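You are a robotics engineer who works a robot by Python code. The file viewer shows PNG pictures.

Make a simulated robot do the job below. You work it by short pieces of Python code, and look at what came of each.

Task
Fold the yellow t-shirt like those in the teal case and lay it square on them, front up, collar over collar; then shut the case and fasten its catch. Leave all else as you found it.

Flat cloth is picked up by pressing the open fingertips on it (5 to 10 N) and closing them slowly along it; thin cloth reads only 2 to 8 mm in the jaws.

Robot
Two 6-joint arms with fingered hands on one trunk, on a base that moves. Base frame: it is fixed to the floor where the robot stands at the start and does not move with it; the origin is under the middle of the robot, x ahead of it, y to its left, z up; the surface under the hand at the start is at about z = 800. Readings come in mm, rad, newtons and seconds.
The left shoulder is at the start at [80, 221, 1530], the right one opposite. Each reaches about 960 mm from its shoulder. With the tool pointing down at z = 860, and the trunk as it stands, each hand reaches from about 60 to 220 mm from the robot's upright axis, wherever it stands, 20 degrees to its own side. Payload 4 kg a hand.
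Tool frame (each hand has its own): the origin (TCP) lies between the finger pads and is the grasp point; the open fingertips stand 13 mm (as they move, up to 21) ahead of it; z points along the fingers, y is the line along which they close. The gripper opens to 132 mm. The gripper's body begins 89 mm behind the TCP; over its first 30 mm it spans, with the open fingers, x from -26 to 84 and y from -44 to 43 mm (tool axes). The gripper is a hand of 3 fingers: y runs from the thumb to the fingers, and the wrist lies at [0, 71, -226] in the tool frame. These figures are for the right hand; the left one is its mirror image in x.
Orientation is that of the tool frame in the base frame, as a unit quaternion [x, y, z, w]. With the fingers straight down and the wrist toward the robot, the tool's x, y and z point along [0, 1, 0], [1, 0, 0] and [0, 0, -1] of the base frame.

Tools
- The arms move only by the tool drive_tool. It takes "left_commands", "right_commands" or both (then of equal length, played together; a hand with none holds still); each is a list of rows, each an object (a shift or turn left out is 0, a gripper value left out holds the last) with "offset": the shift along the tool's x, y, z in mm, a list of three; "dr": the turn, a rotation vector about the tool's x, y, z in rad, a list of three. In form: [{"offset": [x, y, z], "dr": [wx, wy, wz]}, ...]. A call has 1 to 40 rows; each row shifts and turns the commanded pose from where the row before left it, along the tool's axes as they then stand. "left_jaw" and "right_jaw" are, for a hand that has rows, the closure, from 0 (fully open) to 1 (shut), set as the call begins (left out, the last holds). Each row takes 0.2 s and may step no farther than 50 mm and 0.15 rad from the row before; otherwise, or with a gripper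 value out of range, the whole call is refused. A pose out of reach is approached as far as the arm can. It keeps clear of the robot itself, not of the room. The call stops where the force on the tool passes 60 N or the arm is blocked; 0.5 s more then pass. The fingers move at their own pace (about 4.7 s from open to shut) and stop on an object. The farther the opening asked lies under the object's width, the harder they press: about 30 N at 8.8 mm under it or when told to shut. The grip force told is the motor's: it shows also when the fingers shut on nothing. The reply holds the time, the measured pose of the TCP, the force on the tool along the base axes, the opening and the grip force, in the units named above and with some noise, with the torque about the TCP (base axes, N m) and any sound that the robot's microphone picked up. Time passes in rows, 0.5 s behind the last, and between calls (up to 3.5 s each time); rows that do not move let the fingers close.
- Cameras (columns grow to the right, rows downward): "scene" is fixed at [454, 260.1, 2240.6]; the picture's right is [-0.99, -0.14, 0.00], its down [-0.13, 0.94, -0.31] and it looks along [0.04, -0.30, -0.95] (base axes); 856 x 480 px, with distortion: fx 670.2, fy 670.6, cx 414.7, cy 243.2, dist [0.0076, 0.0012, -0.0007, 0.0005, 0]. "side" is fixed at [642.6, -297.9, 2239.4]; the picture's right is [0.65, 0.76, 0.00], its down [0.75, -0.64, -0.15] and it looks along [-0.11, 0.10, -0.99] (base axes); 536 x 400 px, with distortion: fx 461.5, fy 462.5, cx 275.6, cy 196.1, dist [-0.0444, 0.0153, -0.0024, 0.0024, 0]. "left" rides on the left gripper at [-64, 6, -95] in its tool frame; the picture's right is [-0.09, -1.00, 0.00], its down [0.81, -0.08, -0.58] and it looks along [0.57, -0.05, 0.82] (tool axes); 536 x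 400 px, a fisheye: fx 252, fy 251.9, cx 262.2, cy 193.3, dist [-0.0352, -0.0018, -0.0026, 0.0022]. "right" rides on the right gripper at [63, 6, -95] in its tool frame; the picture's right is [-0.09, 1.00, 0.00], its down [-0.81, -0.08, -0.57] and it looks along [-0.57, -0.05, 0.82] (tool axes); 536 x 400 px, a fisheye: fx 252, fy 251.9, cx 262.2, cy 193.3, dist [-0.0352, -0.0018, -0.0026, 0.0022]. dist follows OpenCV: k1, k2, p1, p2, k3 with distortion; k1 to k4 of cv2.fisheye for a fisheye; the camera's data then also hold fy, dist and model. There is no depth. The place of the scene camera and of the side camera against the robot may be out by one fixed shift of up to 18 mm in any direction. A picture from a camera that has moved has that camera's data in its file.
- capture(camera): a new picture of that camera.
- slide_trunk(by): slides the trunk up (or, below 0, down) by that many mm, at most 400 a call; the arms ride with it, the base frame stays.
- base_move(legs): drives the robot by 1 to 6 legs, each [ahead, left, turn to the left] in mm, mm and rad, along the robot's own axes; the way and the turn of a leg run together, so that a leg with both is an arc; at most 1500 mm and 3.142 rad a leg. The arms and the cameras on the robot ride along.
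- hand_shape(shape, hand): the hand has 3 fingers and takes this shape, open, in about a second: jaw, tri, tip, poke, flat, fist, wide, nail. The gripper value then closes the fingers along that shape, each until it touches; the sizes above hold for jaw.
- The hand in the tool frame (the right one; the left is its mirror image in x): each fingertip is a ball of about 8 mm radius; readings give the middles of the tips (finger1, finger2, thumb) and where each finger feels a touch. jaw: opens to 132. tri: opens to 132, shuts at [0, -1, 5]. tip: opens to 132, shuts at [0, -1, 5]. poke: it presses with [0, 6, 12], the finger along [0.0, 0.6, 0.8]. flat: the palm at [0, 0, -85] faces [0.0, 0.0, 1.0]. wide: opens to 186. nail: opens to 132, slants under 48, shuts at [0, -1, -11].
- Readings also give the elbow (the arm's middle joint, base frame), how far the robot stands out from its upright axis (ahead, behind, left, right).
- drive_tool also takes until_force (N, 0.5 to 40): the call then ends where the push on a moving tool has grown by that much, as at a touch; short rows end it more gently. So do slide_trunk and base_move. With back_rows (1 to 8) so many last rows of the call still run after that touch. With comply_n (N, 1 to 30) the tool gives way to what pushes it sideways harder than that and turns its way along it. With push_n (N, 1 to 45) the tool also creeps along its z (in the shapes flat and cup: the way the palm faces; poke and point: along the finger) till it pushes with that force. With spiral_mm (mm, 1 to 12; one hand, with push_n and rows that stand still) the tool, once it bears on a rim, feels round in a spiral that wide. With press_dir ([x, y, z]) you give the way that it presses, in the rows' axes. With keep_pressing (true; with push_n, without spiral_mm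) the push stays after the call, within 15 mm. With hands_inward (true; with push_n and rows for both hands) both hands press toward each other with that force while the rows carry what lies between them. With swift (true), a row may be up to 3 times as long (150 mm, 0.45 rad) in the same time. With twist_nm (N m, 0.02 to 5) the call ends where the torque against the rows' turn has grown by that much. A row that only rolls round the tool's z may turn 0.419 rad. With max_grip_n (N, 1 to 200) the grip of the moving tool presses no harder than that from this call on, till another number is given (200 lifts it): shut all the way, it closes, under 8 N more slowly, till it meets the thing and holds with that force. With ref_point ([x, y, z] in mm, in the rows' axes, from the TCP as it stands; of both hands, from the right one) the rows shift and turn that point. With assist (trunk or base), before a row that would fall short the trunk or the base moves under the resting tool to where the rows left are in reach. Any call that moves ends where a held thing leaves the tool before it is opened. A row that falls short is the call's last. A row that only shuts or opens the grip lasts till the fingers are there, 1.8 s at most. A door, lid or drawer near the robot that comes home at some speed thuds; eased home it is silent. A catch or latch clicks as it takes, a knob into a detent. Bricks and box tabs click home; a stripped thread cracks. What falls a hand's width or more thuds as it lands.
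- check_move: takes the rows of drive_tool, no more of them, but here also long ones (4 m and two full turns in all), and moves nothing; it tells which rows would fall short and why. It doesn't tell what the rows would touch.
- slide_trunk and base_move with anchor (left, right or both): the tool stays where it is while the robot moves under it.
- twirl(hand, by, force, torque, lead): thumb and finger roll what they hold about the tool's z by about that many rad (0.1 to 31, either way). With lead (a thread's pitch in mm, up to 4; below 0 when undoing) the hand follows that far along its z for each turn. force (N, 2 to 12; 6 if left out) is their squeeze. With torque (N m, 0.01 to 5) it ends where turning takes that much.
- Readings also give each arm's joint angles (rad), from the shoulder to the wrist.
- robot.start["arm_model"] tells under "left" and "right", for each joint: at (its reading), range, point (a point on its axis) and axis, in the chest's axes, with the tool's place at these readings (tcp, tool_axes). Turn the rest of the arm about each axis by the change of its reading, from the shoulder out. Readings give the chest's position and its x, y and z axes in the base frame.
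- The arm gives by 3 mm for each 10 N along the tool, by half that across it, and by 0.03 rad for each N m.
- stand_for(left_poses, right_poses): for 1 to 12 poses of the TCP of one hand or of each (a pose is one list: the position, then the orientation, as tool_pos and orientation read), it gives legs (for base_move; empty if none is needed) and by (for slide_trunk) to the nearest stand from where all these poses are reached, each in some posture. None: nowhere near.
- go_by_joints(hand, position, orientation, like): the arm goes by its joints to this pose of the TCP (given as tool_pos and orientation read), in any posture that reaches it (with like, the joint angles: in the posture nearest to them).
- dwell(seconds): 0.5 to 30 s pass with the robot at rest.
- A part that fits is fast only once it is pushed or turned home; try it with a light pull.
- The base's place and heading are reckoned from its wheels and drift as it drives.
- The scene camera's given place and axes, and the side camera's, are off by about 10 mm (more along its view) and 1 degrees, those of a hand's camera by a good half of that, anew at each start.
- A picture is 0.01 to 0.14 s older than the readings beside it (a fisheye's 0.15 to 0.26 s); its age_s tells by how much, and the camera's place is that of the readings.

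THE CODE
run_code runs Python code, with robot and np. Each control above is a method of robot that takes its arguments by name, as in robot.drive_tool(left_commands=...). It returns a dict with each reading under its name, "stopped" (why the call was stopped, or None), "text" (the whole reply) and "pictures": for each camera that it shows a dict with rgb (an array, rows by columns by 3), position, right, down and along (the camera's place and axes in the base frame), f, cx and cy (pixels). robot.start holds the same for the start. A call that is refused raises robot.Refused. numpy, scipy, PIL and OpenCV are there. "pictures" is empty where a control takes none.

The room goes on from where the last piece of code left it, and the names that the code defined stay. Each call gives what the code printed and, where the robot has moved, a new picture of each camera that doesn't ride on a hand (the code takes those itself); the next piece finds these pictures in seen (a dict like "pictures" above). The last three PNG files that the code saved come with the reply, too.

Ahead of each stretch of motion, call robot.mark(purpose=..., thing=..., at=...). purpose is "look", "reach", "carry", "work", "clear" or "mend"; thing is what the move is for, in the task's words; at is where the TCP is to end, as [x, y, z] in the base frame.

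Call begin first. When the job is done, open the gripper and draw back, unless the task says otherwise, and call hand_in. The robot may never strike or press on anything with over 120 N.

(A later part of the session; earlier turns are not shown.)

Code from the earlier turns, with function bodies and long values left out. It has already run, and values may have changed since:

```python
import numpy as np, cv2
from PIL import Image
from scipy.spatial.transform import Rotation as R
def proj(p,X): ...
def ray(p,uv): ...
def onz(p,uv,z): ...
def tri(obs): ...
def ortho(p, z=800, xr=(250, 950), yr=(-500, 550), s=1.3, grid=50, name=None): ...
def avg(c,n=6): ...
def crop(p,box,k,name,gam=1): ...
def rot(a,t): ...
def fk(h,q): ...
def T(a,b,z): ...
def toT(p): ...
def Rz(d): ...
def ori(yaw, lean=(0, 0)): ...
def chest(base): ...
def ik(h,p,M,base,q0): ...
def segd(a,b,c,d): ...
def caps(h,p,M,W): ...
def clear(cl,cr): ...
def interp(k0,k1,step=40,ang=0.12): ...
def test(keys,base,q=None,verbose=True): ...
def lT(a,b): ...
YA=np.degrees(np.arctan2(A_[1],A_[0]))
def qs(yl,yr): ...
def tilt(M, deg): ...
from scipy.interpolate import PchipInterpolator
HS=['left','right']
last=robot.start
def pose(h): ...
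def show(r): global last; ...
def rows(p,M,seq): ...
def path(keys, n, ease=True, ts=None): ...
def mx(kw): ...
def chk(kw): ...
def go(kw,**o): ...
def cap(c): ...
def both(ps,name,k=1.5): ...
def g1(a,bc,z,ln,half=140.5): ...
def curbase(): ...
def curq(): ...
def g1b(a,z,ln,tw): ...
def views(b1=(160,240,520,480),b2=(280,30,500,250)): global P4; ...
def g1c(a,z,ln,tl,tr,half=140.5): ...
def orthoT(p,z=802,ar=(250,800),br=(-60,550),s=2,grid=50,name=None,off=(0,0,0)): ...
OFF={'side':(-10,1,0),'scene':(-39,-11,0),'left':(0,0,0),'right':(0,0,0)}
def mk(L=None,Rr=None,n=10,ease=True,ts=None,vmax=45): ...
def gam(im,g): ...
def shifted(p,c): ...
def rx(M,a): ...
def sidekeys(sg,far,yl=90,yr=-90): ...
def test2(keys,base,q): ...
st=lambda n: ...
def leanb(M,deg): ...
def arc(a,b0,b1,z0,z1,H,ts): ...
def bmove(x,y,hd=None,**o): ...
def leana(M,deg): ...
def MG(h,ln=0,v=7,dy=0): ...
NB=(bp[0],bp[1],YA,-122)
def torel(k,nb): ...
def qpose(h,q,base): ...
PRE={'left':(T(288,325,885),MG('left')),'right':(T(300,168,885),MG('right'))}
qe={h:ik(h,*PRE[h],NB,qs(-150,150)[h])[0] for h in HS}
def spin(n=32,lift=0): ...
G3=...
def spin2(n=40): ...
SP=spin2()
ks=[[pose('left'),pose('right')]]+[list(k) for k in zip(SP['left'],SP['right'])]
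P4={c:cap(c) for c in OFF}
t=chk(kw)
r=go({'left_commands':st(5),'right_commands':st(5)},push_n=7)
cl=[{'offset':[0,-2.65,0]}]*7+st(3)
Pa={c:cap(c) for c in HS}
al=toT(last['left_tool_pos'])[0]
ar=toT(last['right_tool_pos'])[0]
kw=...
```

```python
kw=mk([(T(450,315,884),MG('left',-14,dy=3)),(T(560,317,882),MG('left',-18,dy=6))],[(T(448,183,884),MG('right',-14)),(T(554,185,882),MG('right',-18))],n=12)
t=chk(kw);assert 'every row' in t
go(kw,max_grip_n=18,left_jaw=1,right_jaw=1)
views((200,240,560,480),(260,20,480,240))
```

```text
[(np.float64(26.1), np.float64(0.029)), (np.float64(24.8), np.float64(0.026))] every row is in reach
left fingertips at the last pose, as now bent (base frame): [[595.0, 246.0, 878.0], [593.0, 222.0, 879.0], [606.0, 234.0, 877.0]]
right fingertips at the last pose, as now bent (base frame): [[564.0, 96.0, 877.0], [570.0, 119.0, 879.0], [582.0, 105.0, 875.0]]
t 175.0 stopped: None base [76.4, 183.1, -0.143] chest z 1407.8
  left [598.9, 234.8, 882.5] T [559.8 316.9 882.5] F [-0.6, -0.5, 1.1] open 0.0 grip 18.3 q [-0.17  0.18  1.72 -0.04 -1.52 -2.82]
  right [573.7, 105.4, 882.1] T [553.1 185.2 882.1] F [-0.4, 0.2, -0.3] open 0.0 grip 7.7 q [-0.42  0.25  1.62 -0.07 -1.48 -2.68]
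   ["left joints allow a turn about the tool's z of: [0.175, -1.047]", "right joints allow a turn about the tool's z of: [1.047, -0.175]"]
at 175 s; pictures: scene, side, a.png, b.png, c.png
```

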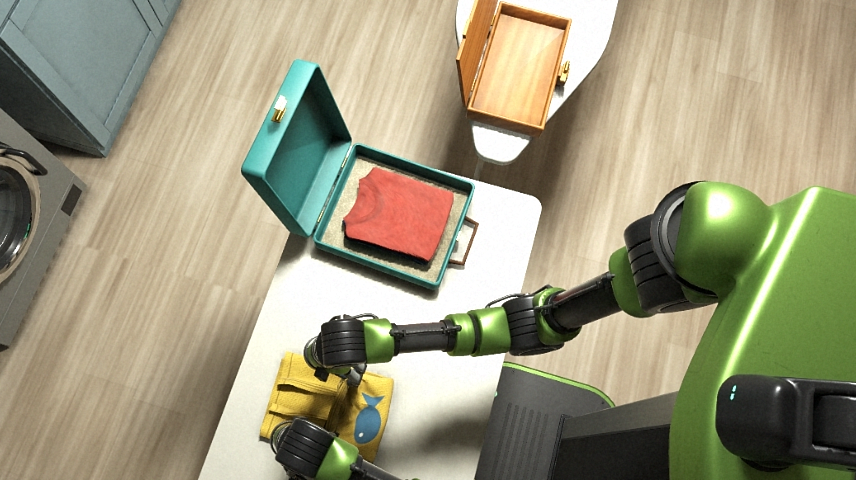

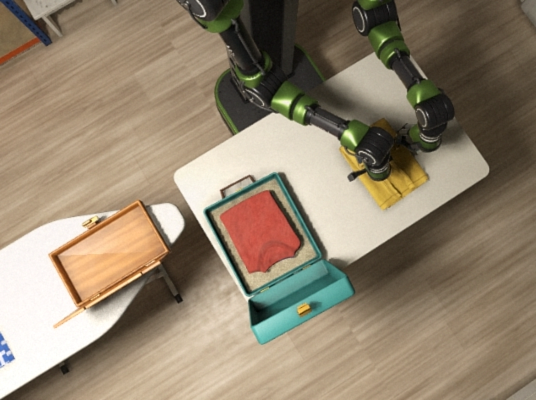

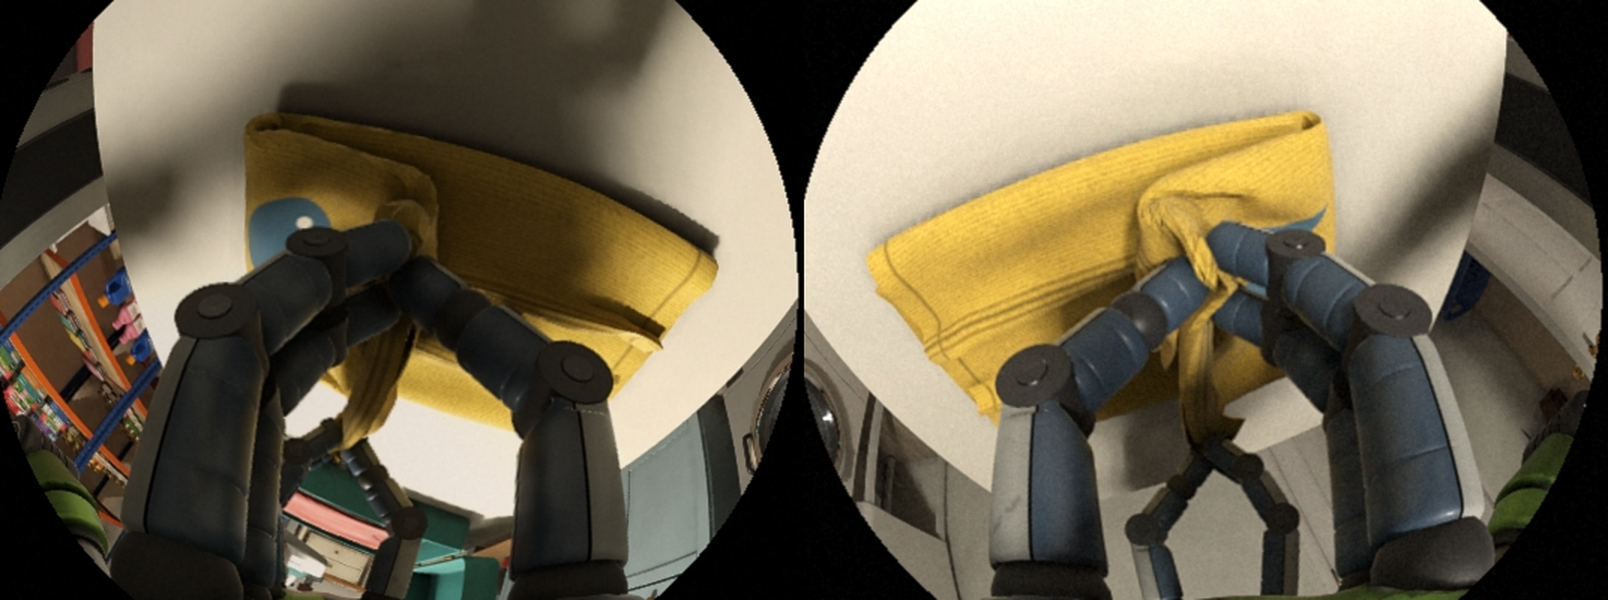

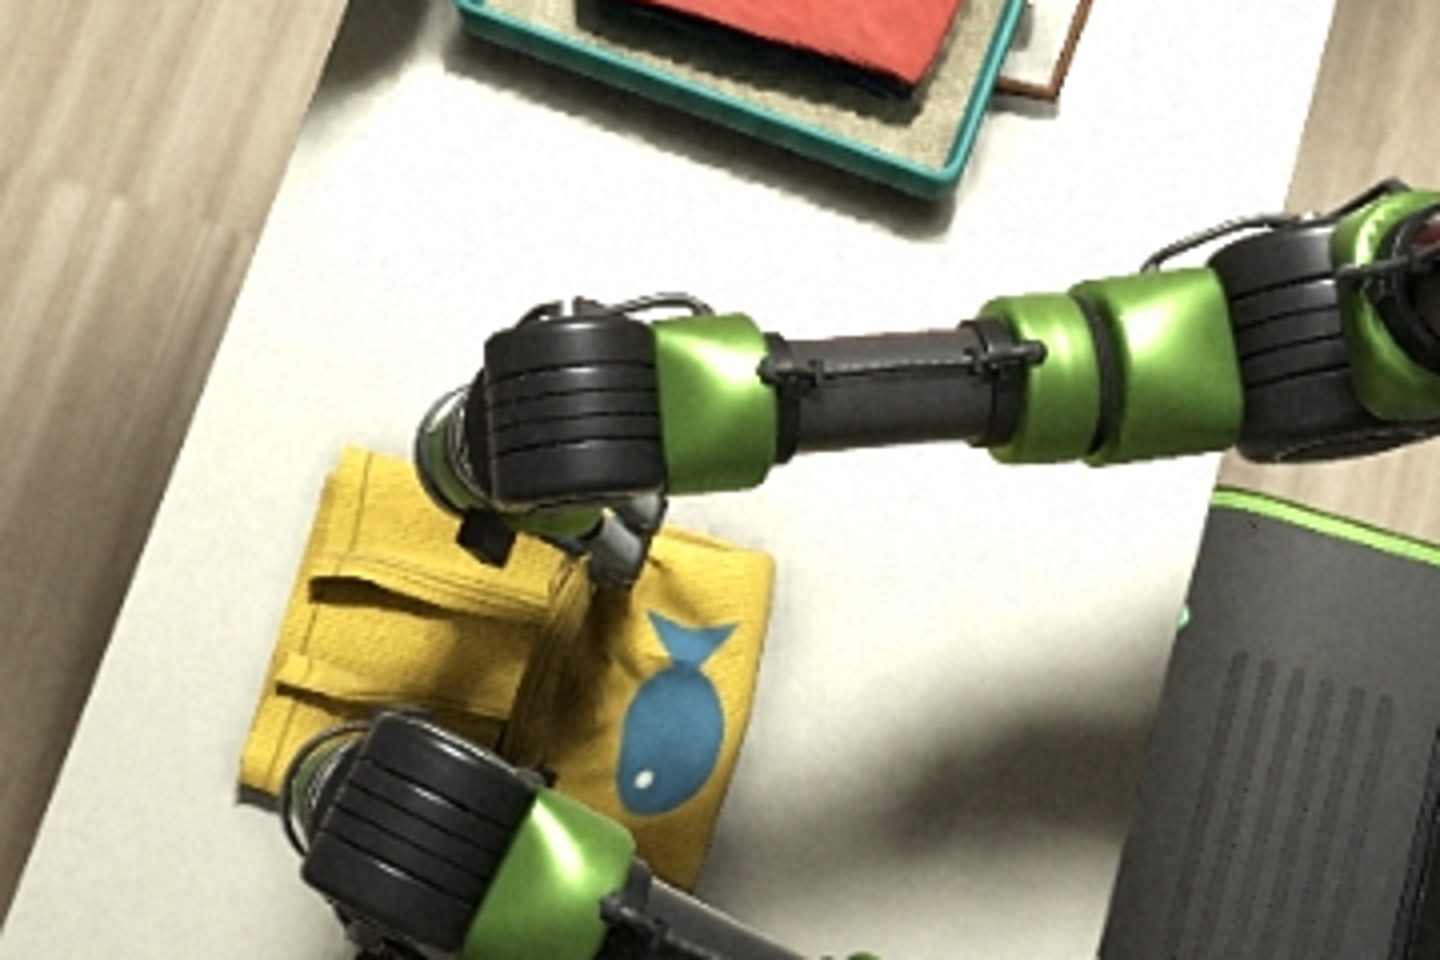

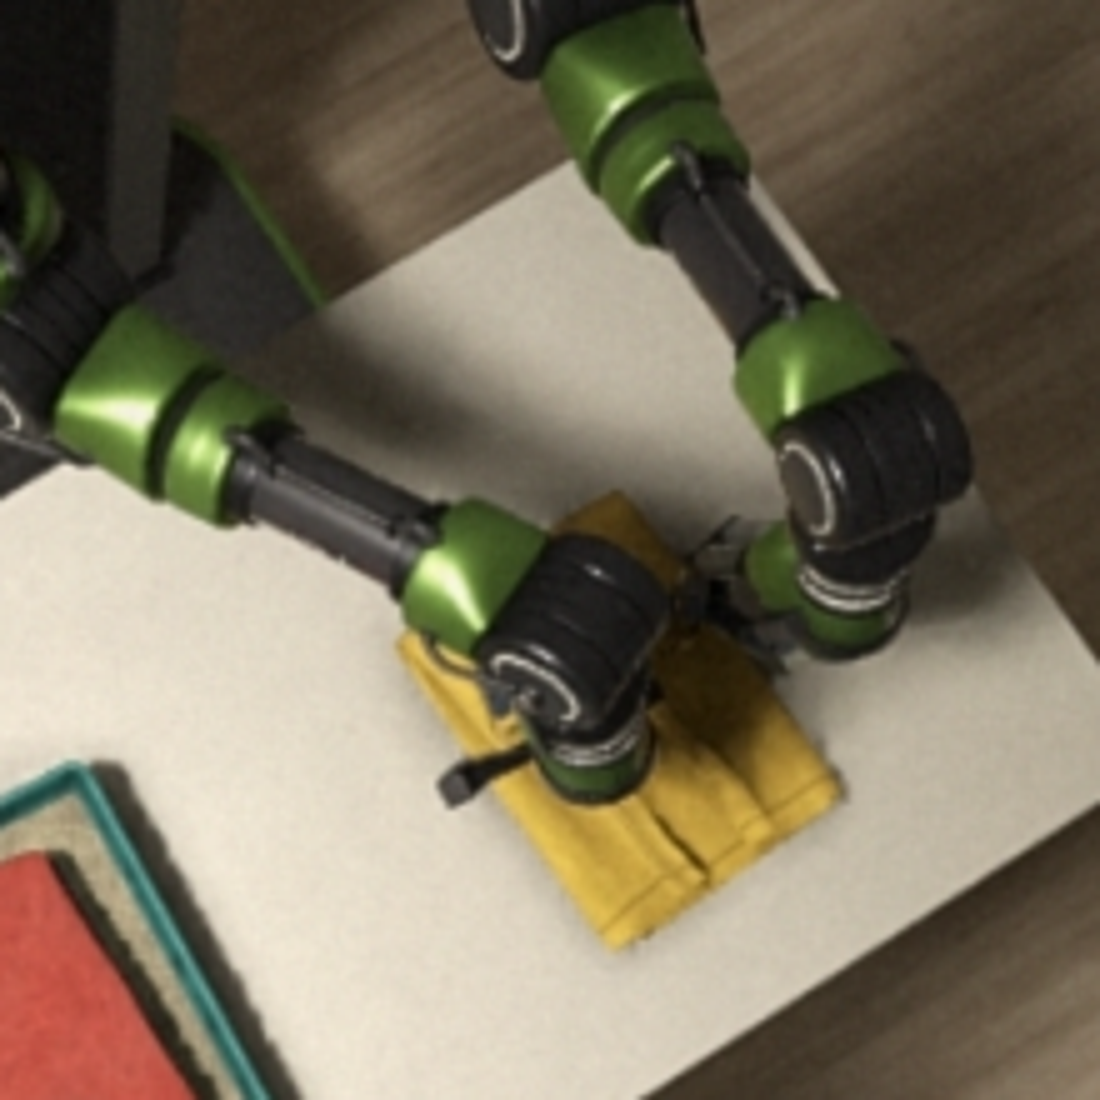

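```python
import inspect
for h in HS: print(h,np.round(toT(pose(h)[0]),1))
views((200,240,560,480),(260,20,480,240))
```

```text
<lambda> (n)
left [559.8 316.9 882.5]
right [553.1 185.2 882.1]
at 175 s; pictures: a.png, b.png, c.png
```

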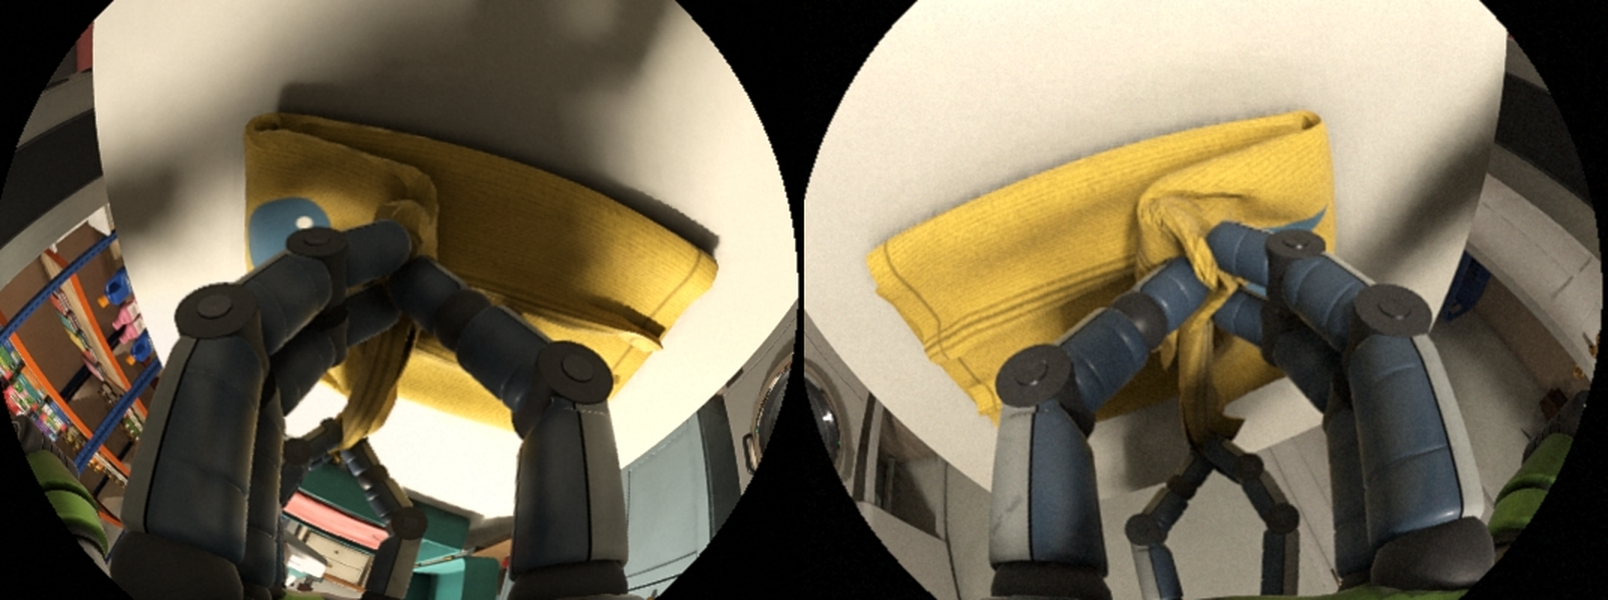

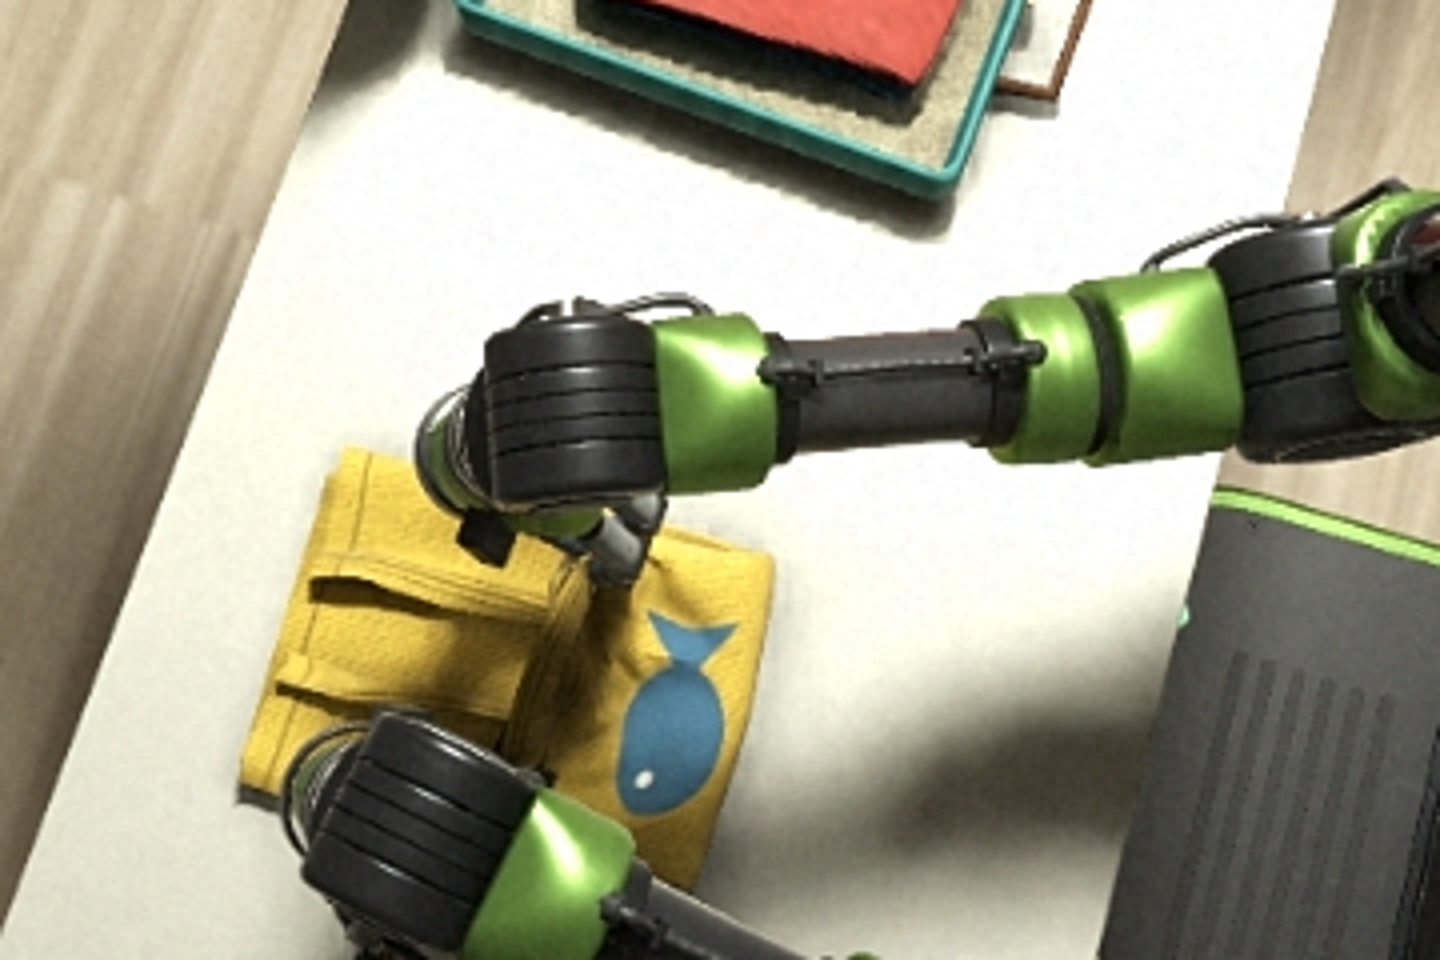

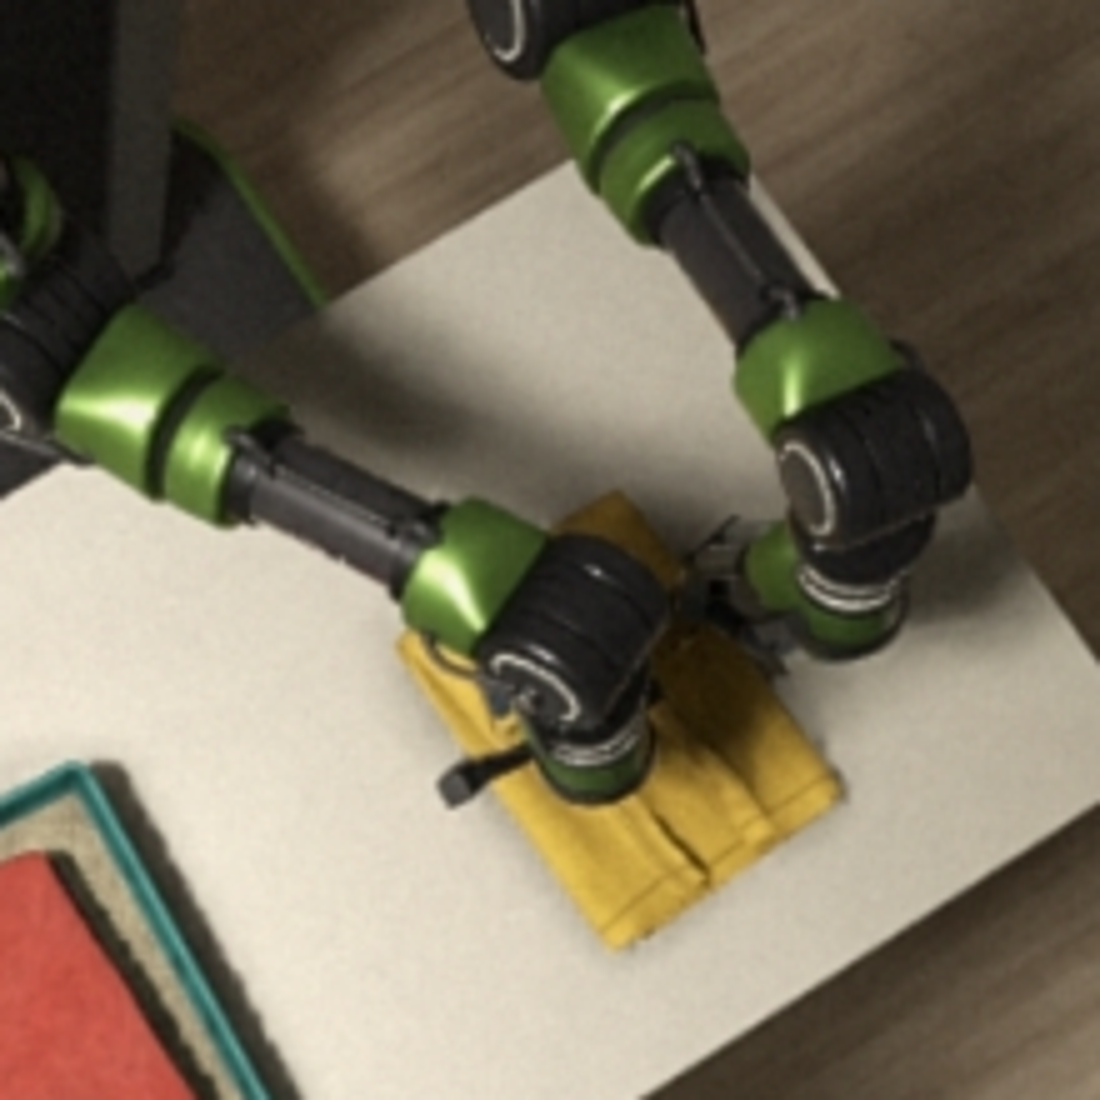

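```python
Pn={c:avg(c,4) for c in ['side','scene','left','right']}
orthoT(Pn['side'],808,(400,780),(120,400),3,50,name='a.png',off=OFF['side'])
orthoT(Pn['left'],808,(400,780),(120,400),3,50,name='b.png')
orthoT(Pn['right'],808,(400,780),(120,400),3,50,name='c.png')
show(last)
```

```text
t 175.0 stopped: None base [76.4, 183.1, -0.143] chest z 1407.8
  left [598.9, 234.8, 882.5] T [559.8 316.9 882.5] F [-0.6, -0.5, 1.1] open 0.0 grip 18.3 q [-0.17  0.18  1.72 -0.04 -1.52 -2.82]
  right [573.7, 105.4, 882.1] T [553.1 185.2 882.1] F [-0.4, 0.2, -0.3] open 0.0 grip 7.7 q [-0.42  0.25  1.62 -0.07 -1.48 -2.68]
   ["left joints allow a turn about the tool's z of: [0.175, -1.047]", "right joints allow a turn about the tool's z of: [1.047, -0.175]"]
at 175 s; pictures: a.png, b.png, c.png
```

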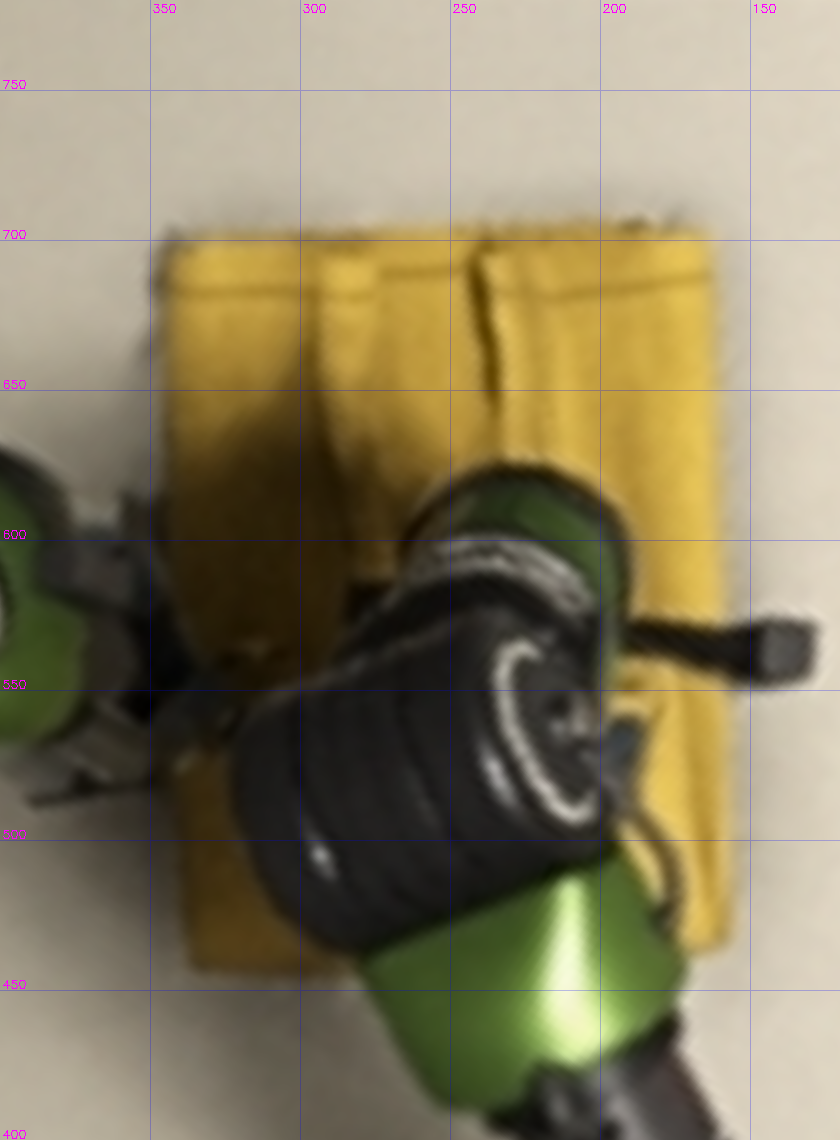

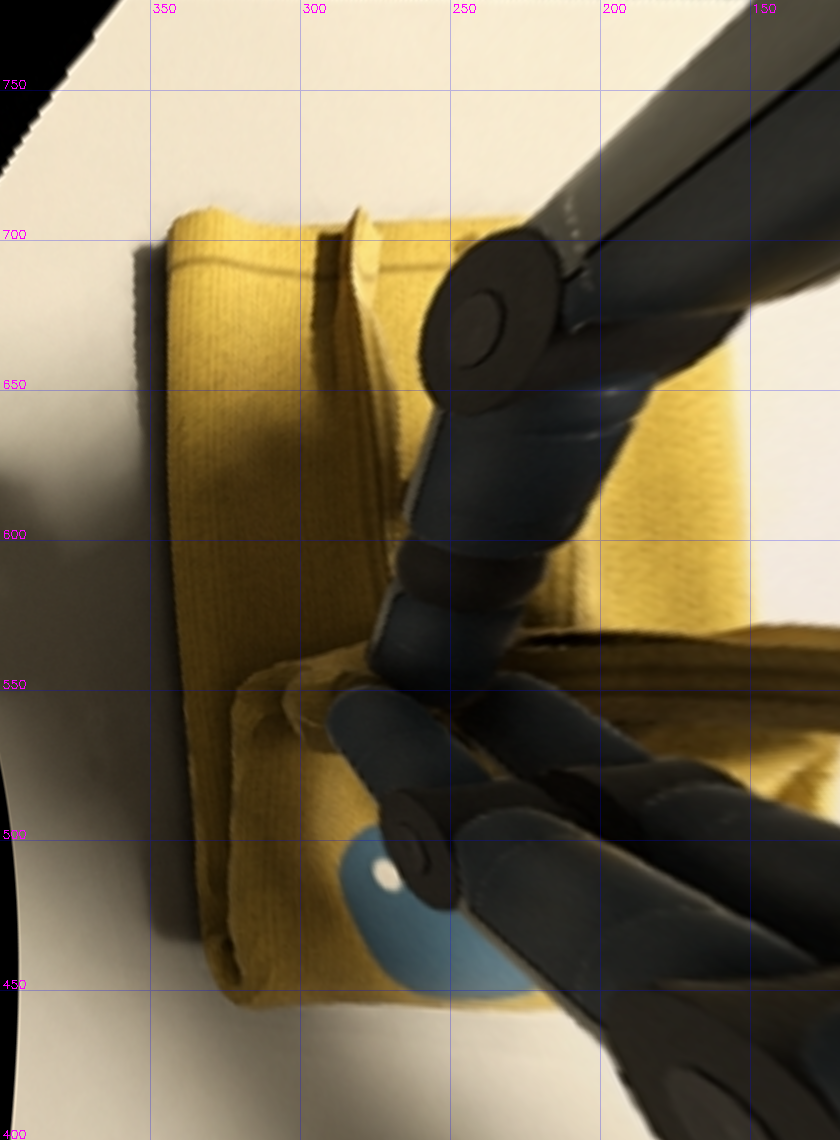

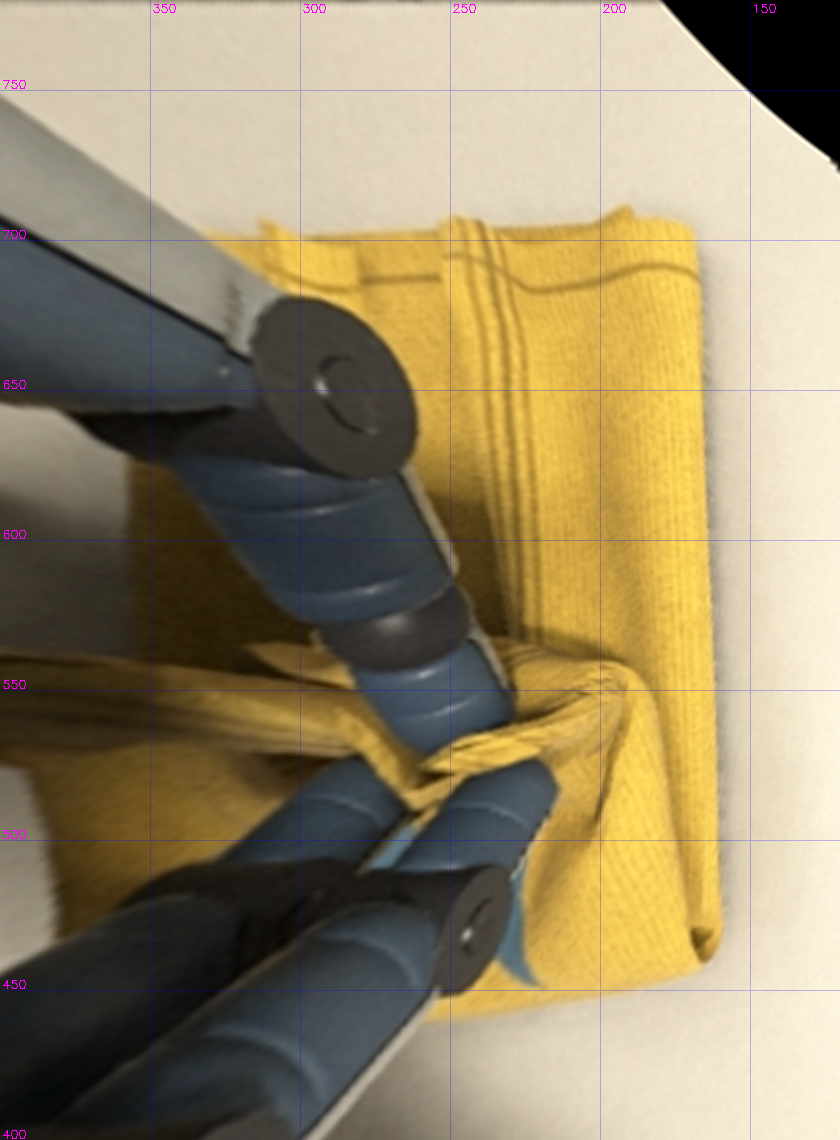

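```python
L=[(T(630,318,872),MG('left',-20,dy=6)),(T(668,319,852),MG('left',-22,dy=6)),(T(680,319,836),MG('left',-22,dy=6))]
R=[(T(623,186,872),MG('right',-20)),(T(662,187,852),MG('right',-22)),(T(674,187,836),MG('right',-22))]
kw=mk(L,R,12)
t=chk(kw); print(t)
if 'every row' in t:
    robot.mark(purpose='work',thing='yellow t-shirt',at=[float(x) for x in T(677,253,836)])
    go(kw)
    Pn={c:avg(c,4) for c in ['side','scene','left','right']}
    both([Pn['left'],Pn['right']],'a.png')
    orthoT(Pn['left'],808,(450,780),(120,400),3,50,name='b.png')
    orthoT(Pn['right'],808,(450,780),(120,400),3,50,name='c.png')
```

```text
Traceback (most recent call last):
  File "code58", line 3, in <module>
    kw=mk(L,R,12)
  File "code30", line 5, in mk
    kw=_mk(L,Rr,n,ease,ts)
  File "code11", line 35, in mk
    if ks is not None: kw[h+'_commands']=rows(*pose(h),path([pose(h)]+list(ks),n,ease,ts))
                                               ~~~~^^^
  File "code11", line 6, in pose
    def pose(h): return np.array(last[h+'_tool_pos'],float),R.from_quat(last[h+'_orientation']).as_matrix()
                                                            ^^^^^^^^^^^
AttributeError: 'list' object has no attribute 'from_quat'
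at 175 s; pictures: none, as the robot has not moved
```

```python
from scipy.spatial.transform import Rotation as R
kL=[(T(630,318,872),MG('left',-20,dy=6)),(T(668,319,852),MG('left',-22,dy=6)),(T(680,319,836),MG('left',-22,dy=6))]
kR=[(T(623,186,872),MG('right',-20)),(T(662,187,852),MG('right',-22)),(T(674,187,836),MG('right',-22))]
kw=mk(kL,kR,12)
t=chk(kw); print(t)
if 'every row' in t:
    robot.mark(purpose='work',thing='yellow t-shirt',at=[float(x) for x in T(677,253,836)])
    go(kw)
    Pn={c:avg(c,4) for c in ['side','scene','left','right']}
    both([Pn['left'],Pn['right']],'a.png')
    orthoT(Pn['left'],808,(450,780),(120,400),3,50,name='b.png')
    orthoT(Pn['right'],808,(450,780),(120,400),3,50,name='c.png')
```

```text
[(np.float64(15.8), np.float64(0.012)), (np.float64(15.8), np.float64(0.012))] every row is in reach
left fingertips at the last pose, as now bent (base frame): [[714.0, 232.0, 832.0], [713.0, 208.0, 833.0], [725.0, 220.0, 830.0]]
right fingertips at the last pose, as now bent (base frame): [[684.0, 80.0, 831.0], [690.0, 103.0, 834.0], [702.0, 89.0, 829.0]]
every row is in reach
left fingertips at the last pose, as now bent (base frame): [[714.0, 232.0, 832.0], [713.0, 208.0, 833.0], [725.0, 220.0, 830.0]]
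right fingertips at the last pose, as now bent (base frame): [[684.0, 80.0, 831.0], [690.0, 103.0, 834.0], [702.0, 89.0, 829.0]]
t 177.8 stopped: None base [76.4, 183.1, -0.143] chest z 1407.8
  left [718.6, 219.9, 835.4] T [680.4 319.  835.4] F [-0.7, 0.2, 1.3] open 0.0 grip 17.9 q [-0.12  0.56  1.01 -0.01 -1.26 -2.86]
  right [694.1, 90.1, 836.3] T [674.5 187.1 836.3] F [-1.0, 0.2, 1.1] open 0.0 grip 7.9 q [-0.33  0.64  0.87 -0.01 -1.18 -2.75]
   ["left joints allow a turn about the tool's z of: [0.0, -1.047]", "right joints allow a turn about the tool's z of: [0.698, -0.175]"]
Traceback (most recent call last):
  File "code59", line 10, in <module>
    both([Pn['left'],Pn['right']],'a.png')
    ~~~~^^^^^^^^^^^^^^^^^^^^^^^^^^^^^^^^^^
  File "code12", line 9, in both
    im=np.hstack([ps['left']['rgb'],ps['right']['rgb']]);Image.fromarray(im).resize((int(im.shape[1]*k),int(im.shape[0]*k)),Image.LANCZOS).save(name)
                  ~~^^^^^^^^
TypeError: list indices must be integers or slices, not str
at 178 s; pictures: scene, side
```

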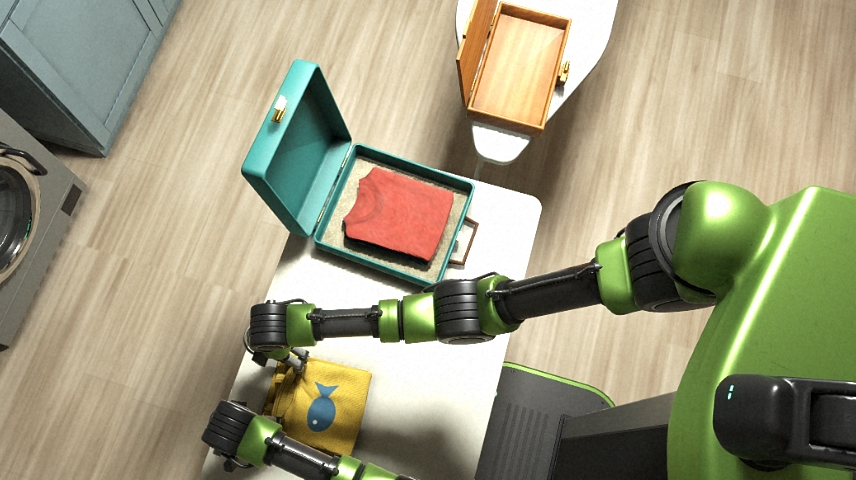

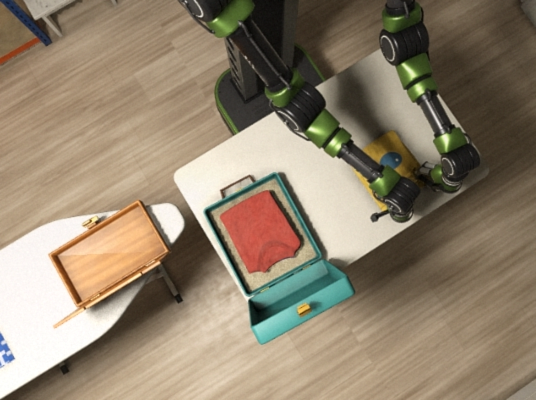

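```python
both(Pn,'a.png')
orthoT(Pn['left'],808,(450,780),(120,400),3,50,name='b.png')
orthoT(Pn['right'],808,(450,780),(120,400),3,50,name='c.png')
```

```text
at 178 s; pictures: a.png, b.png, c.png
```

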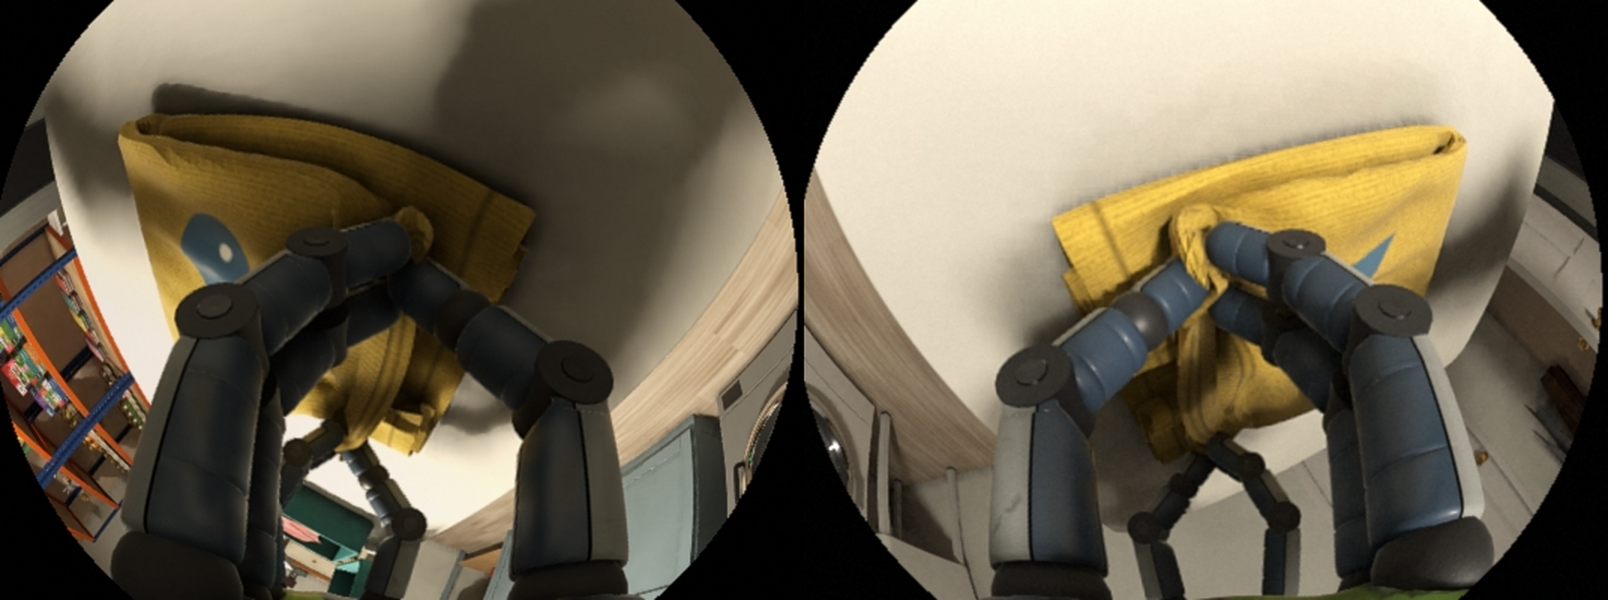

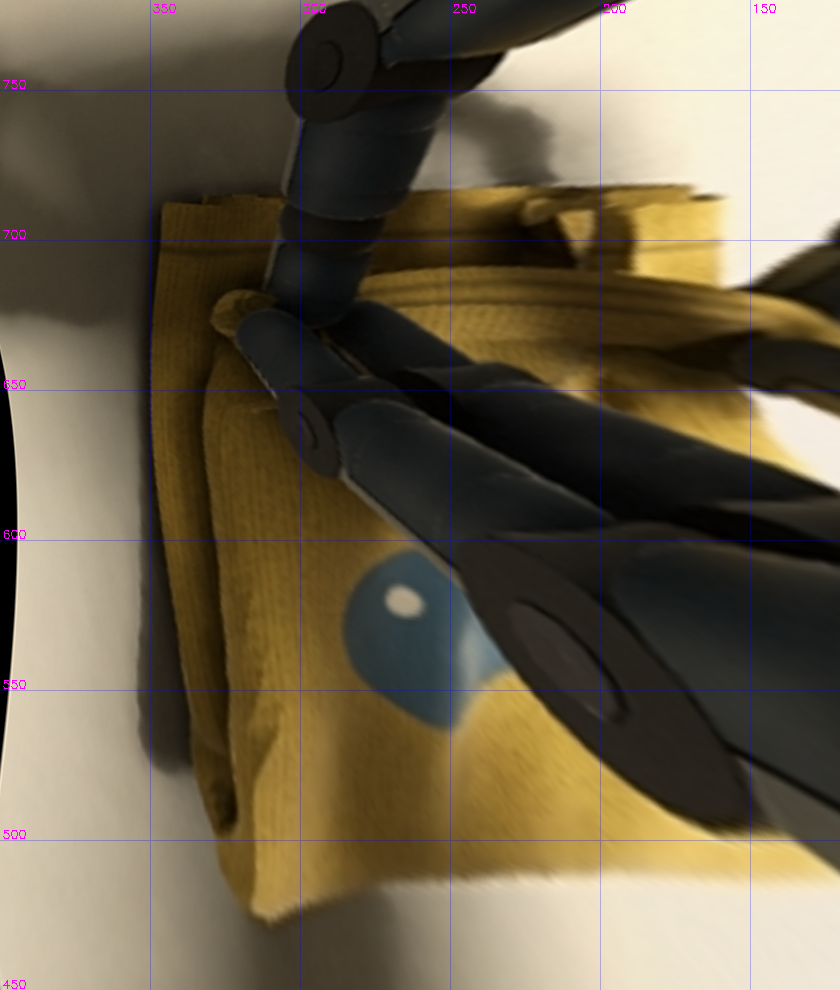

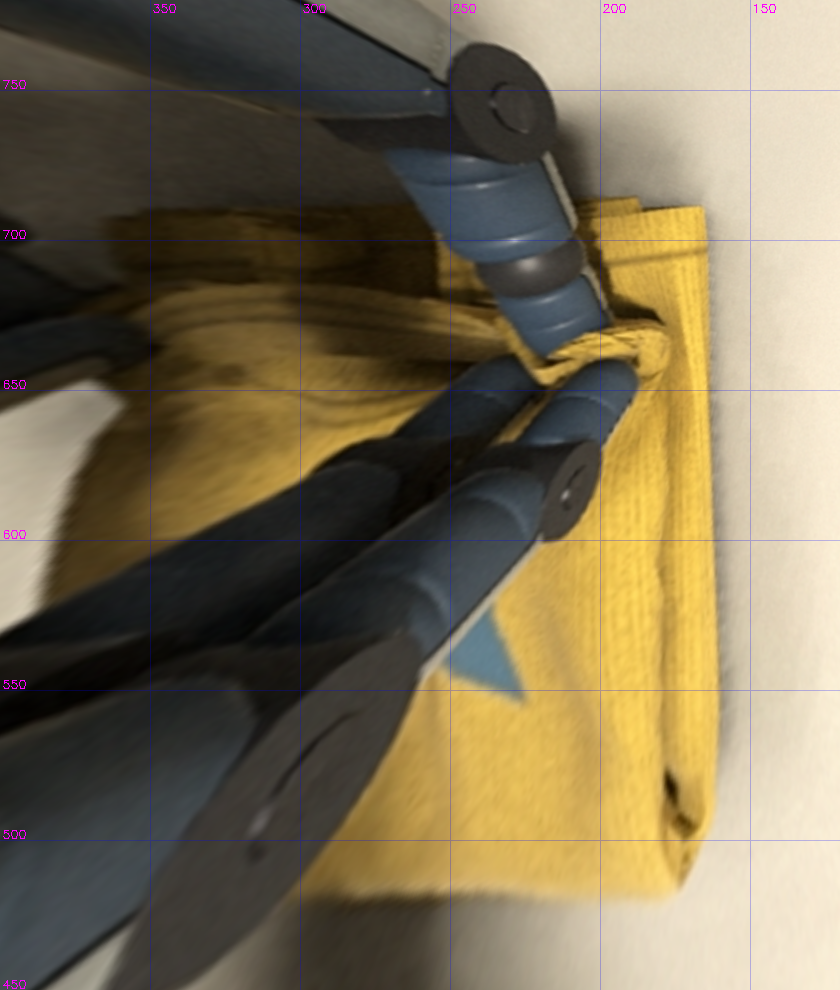

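```python
crop(Pn['scene'],(220,320,420,480),6,'a.png')
orthoT(Pn['scene'],810,(450,780),(120,400),3,50,name='b.png',off=OFF['scene'])
orthoT(Pn['side'],810,(450,780),(120,400),3,50,name='c.png',off=OFF['side'])
```

```text
at 178 s; pictures: a.png, b.png, c.png
```

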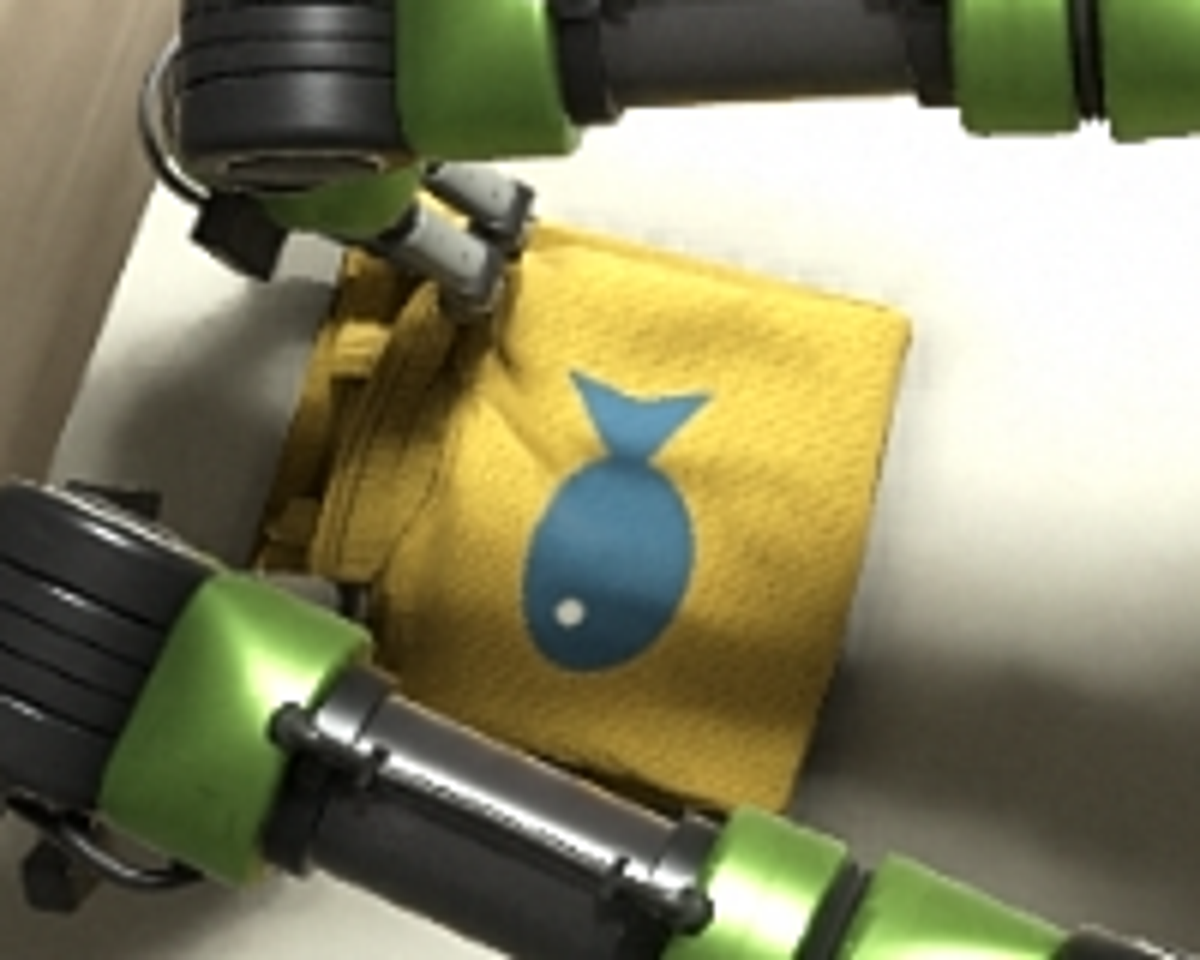

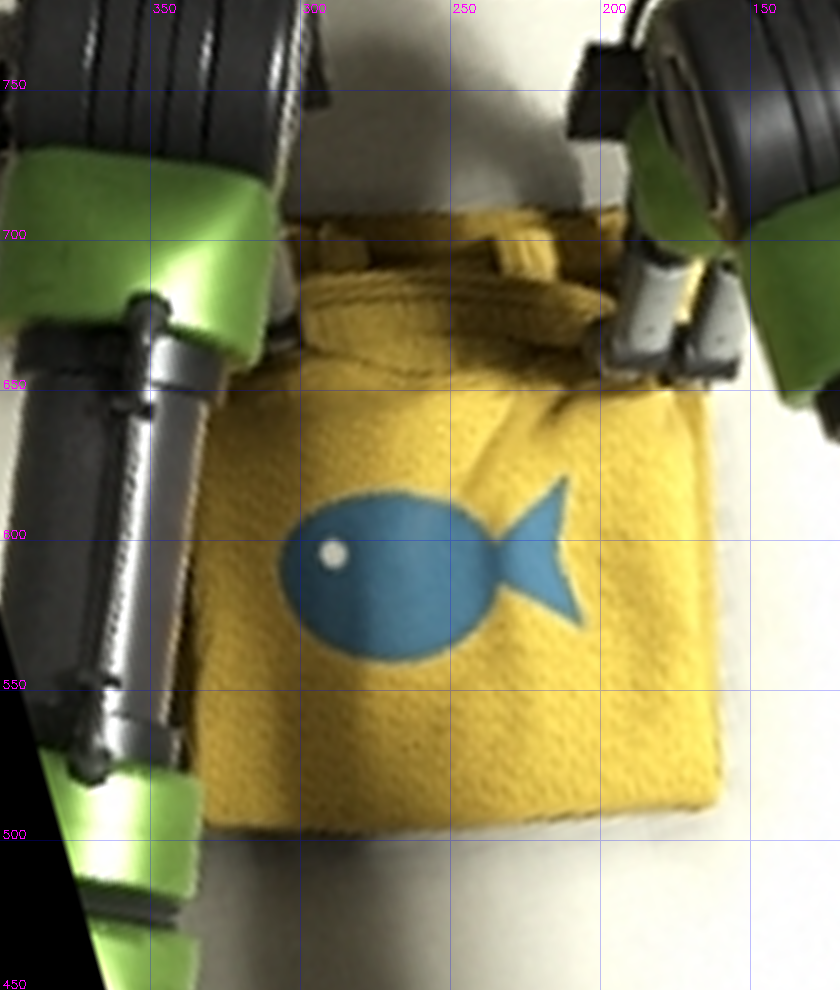

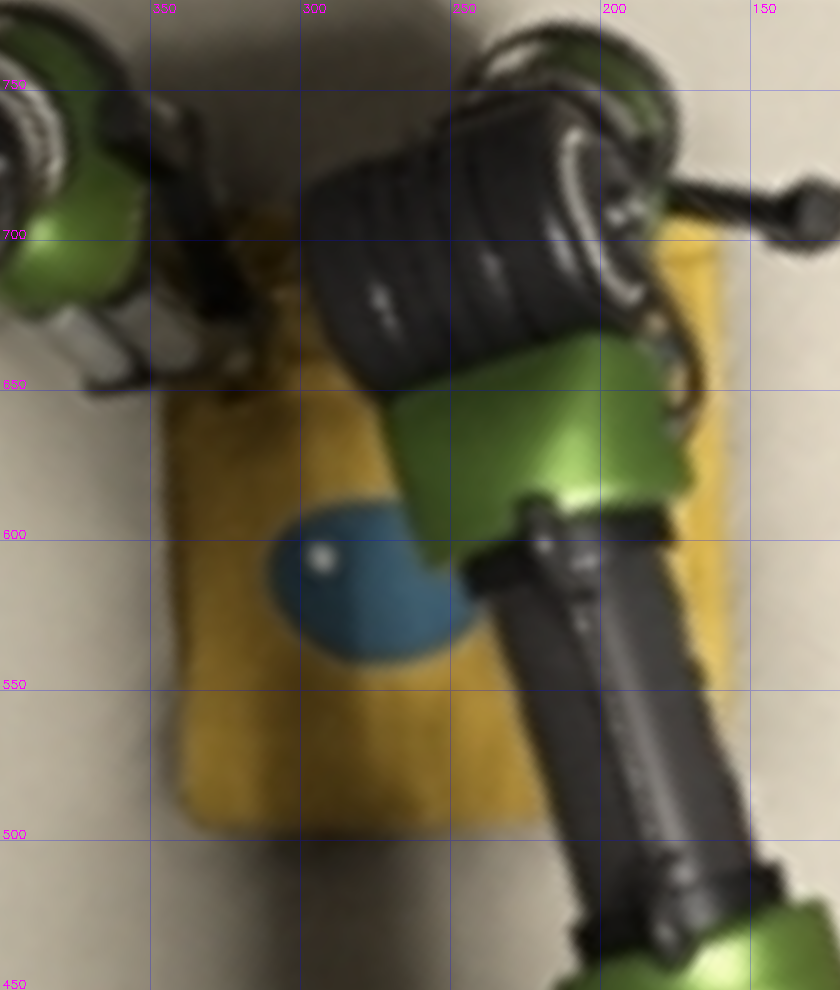

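```python
Pq={c:avg(c,8) for c in ['side','scene']}
orthoT(Pq['scene'],838,(400,730),(-330,-50),3,50,name='b.png',off=OFF['scene'])
orthoT(Pq['side'],838,(400,730),(-330,-50),3,50,name='c.png',off=OFF['side'])
crop(Pq['scene'],(300,130,500,300),6,'a.png')
```

```text
at 178 s; pictures: b.png, c.png, a.png
```

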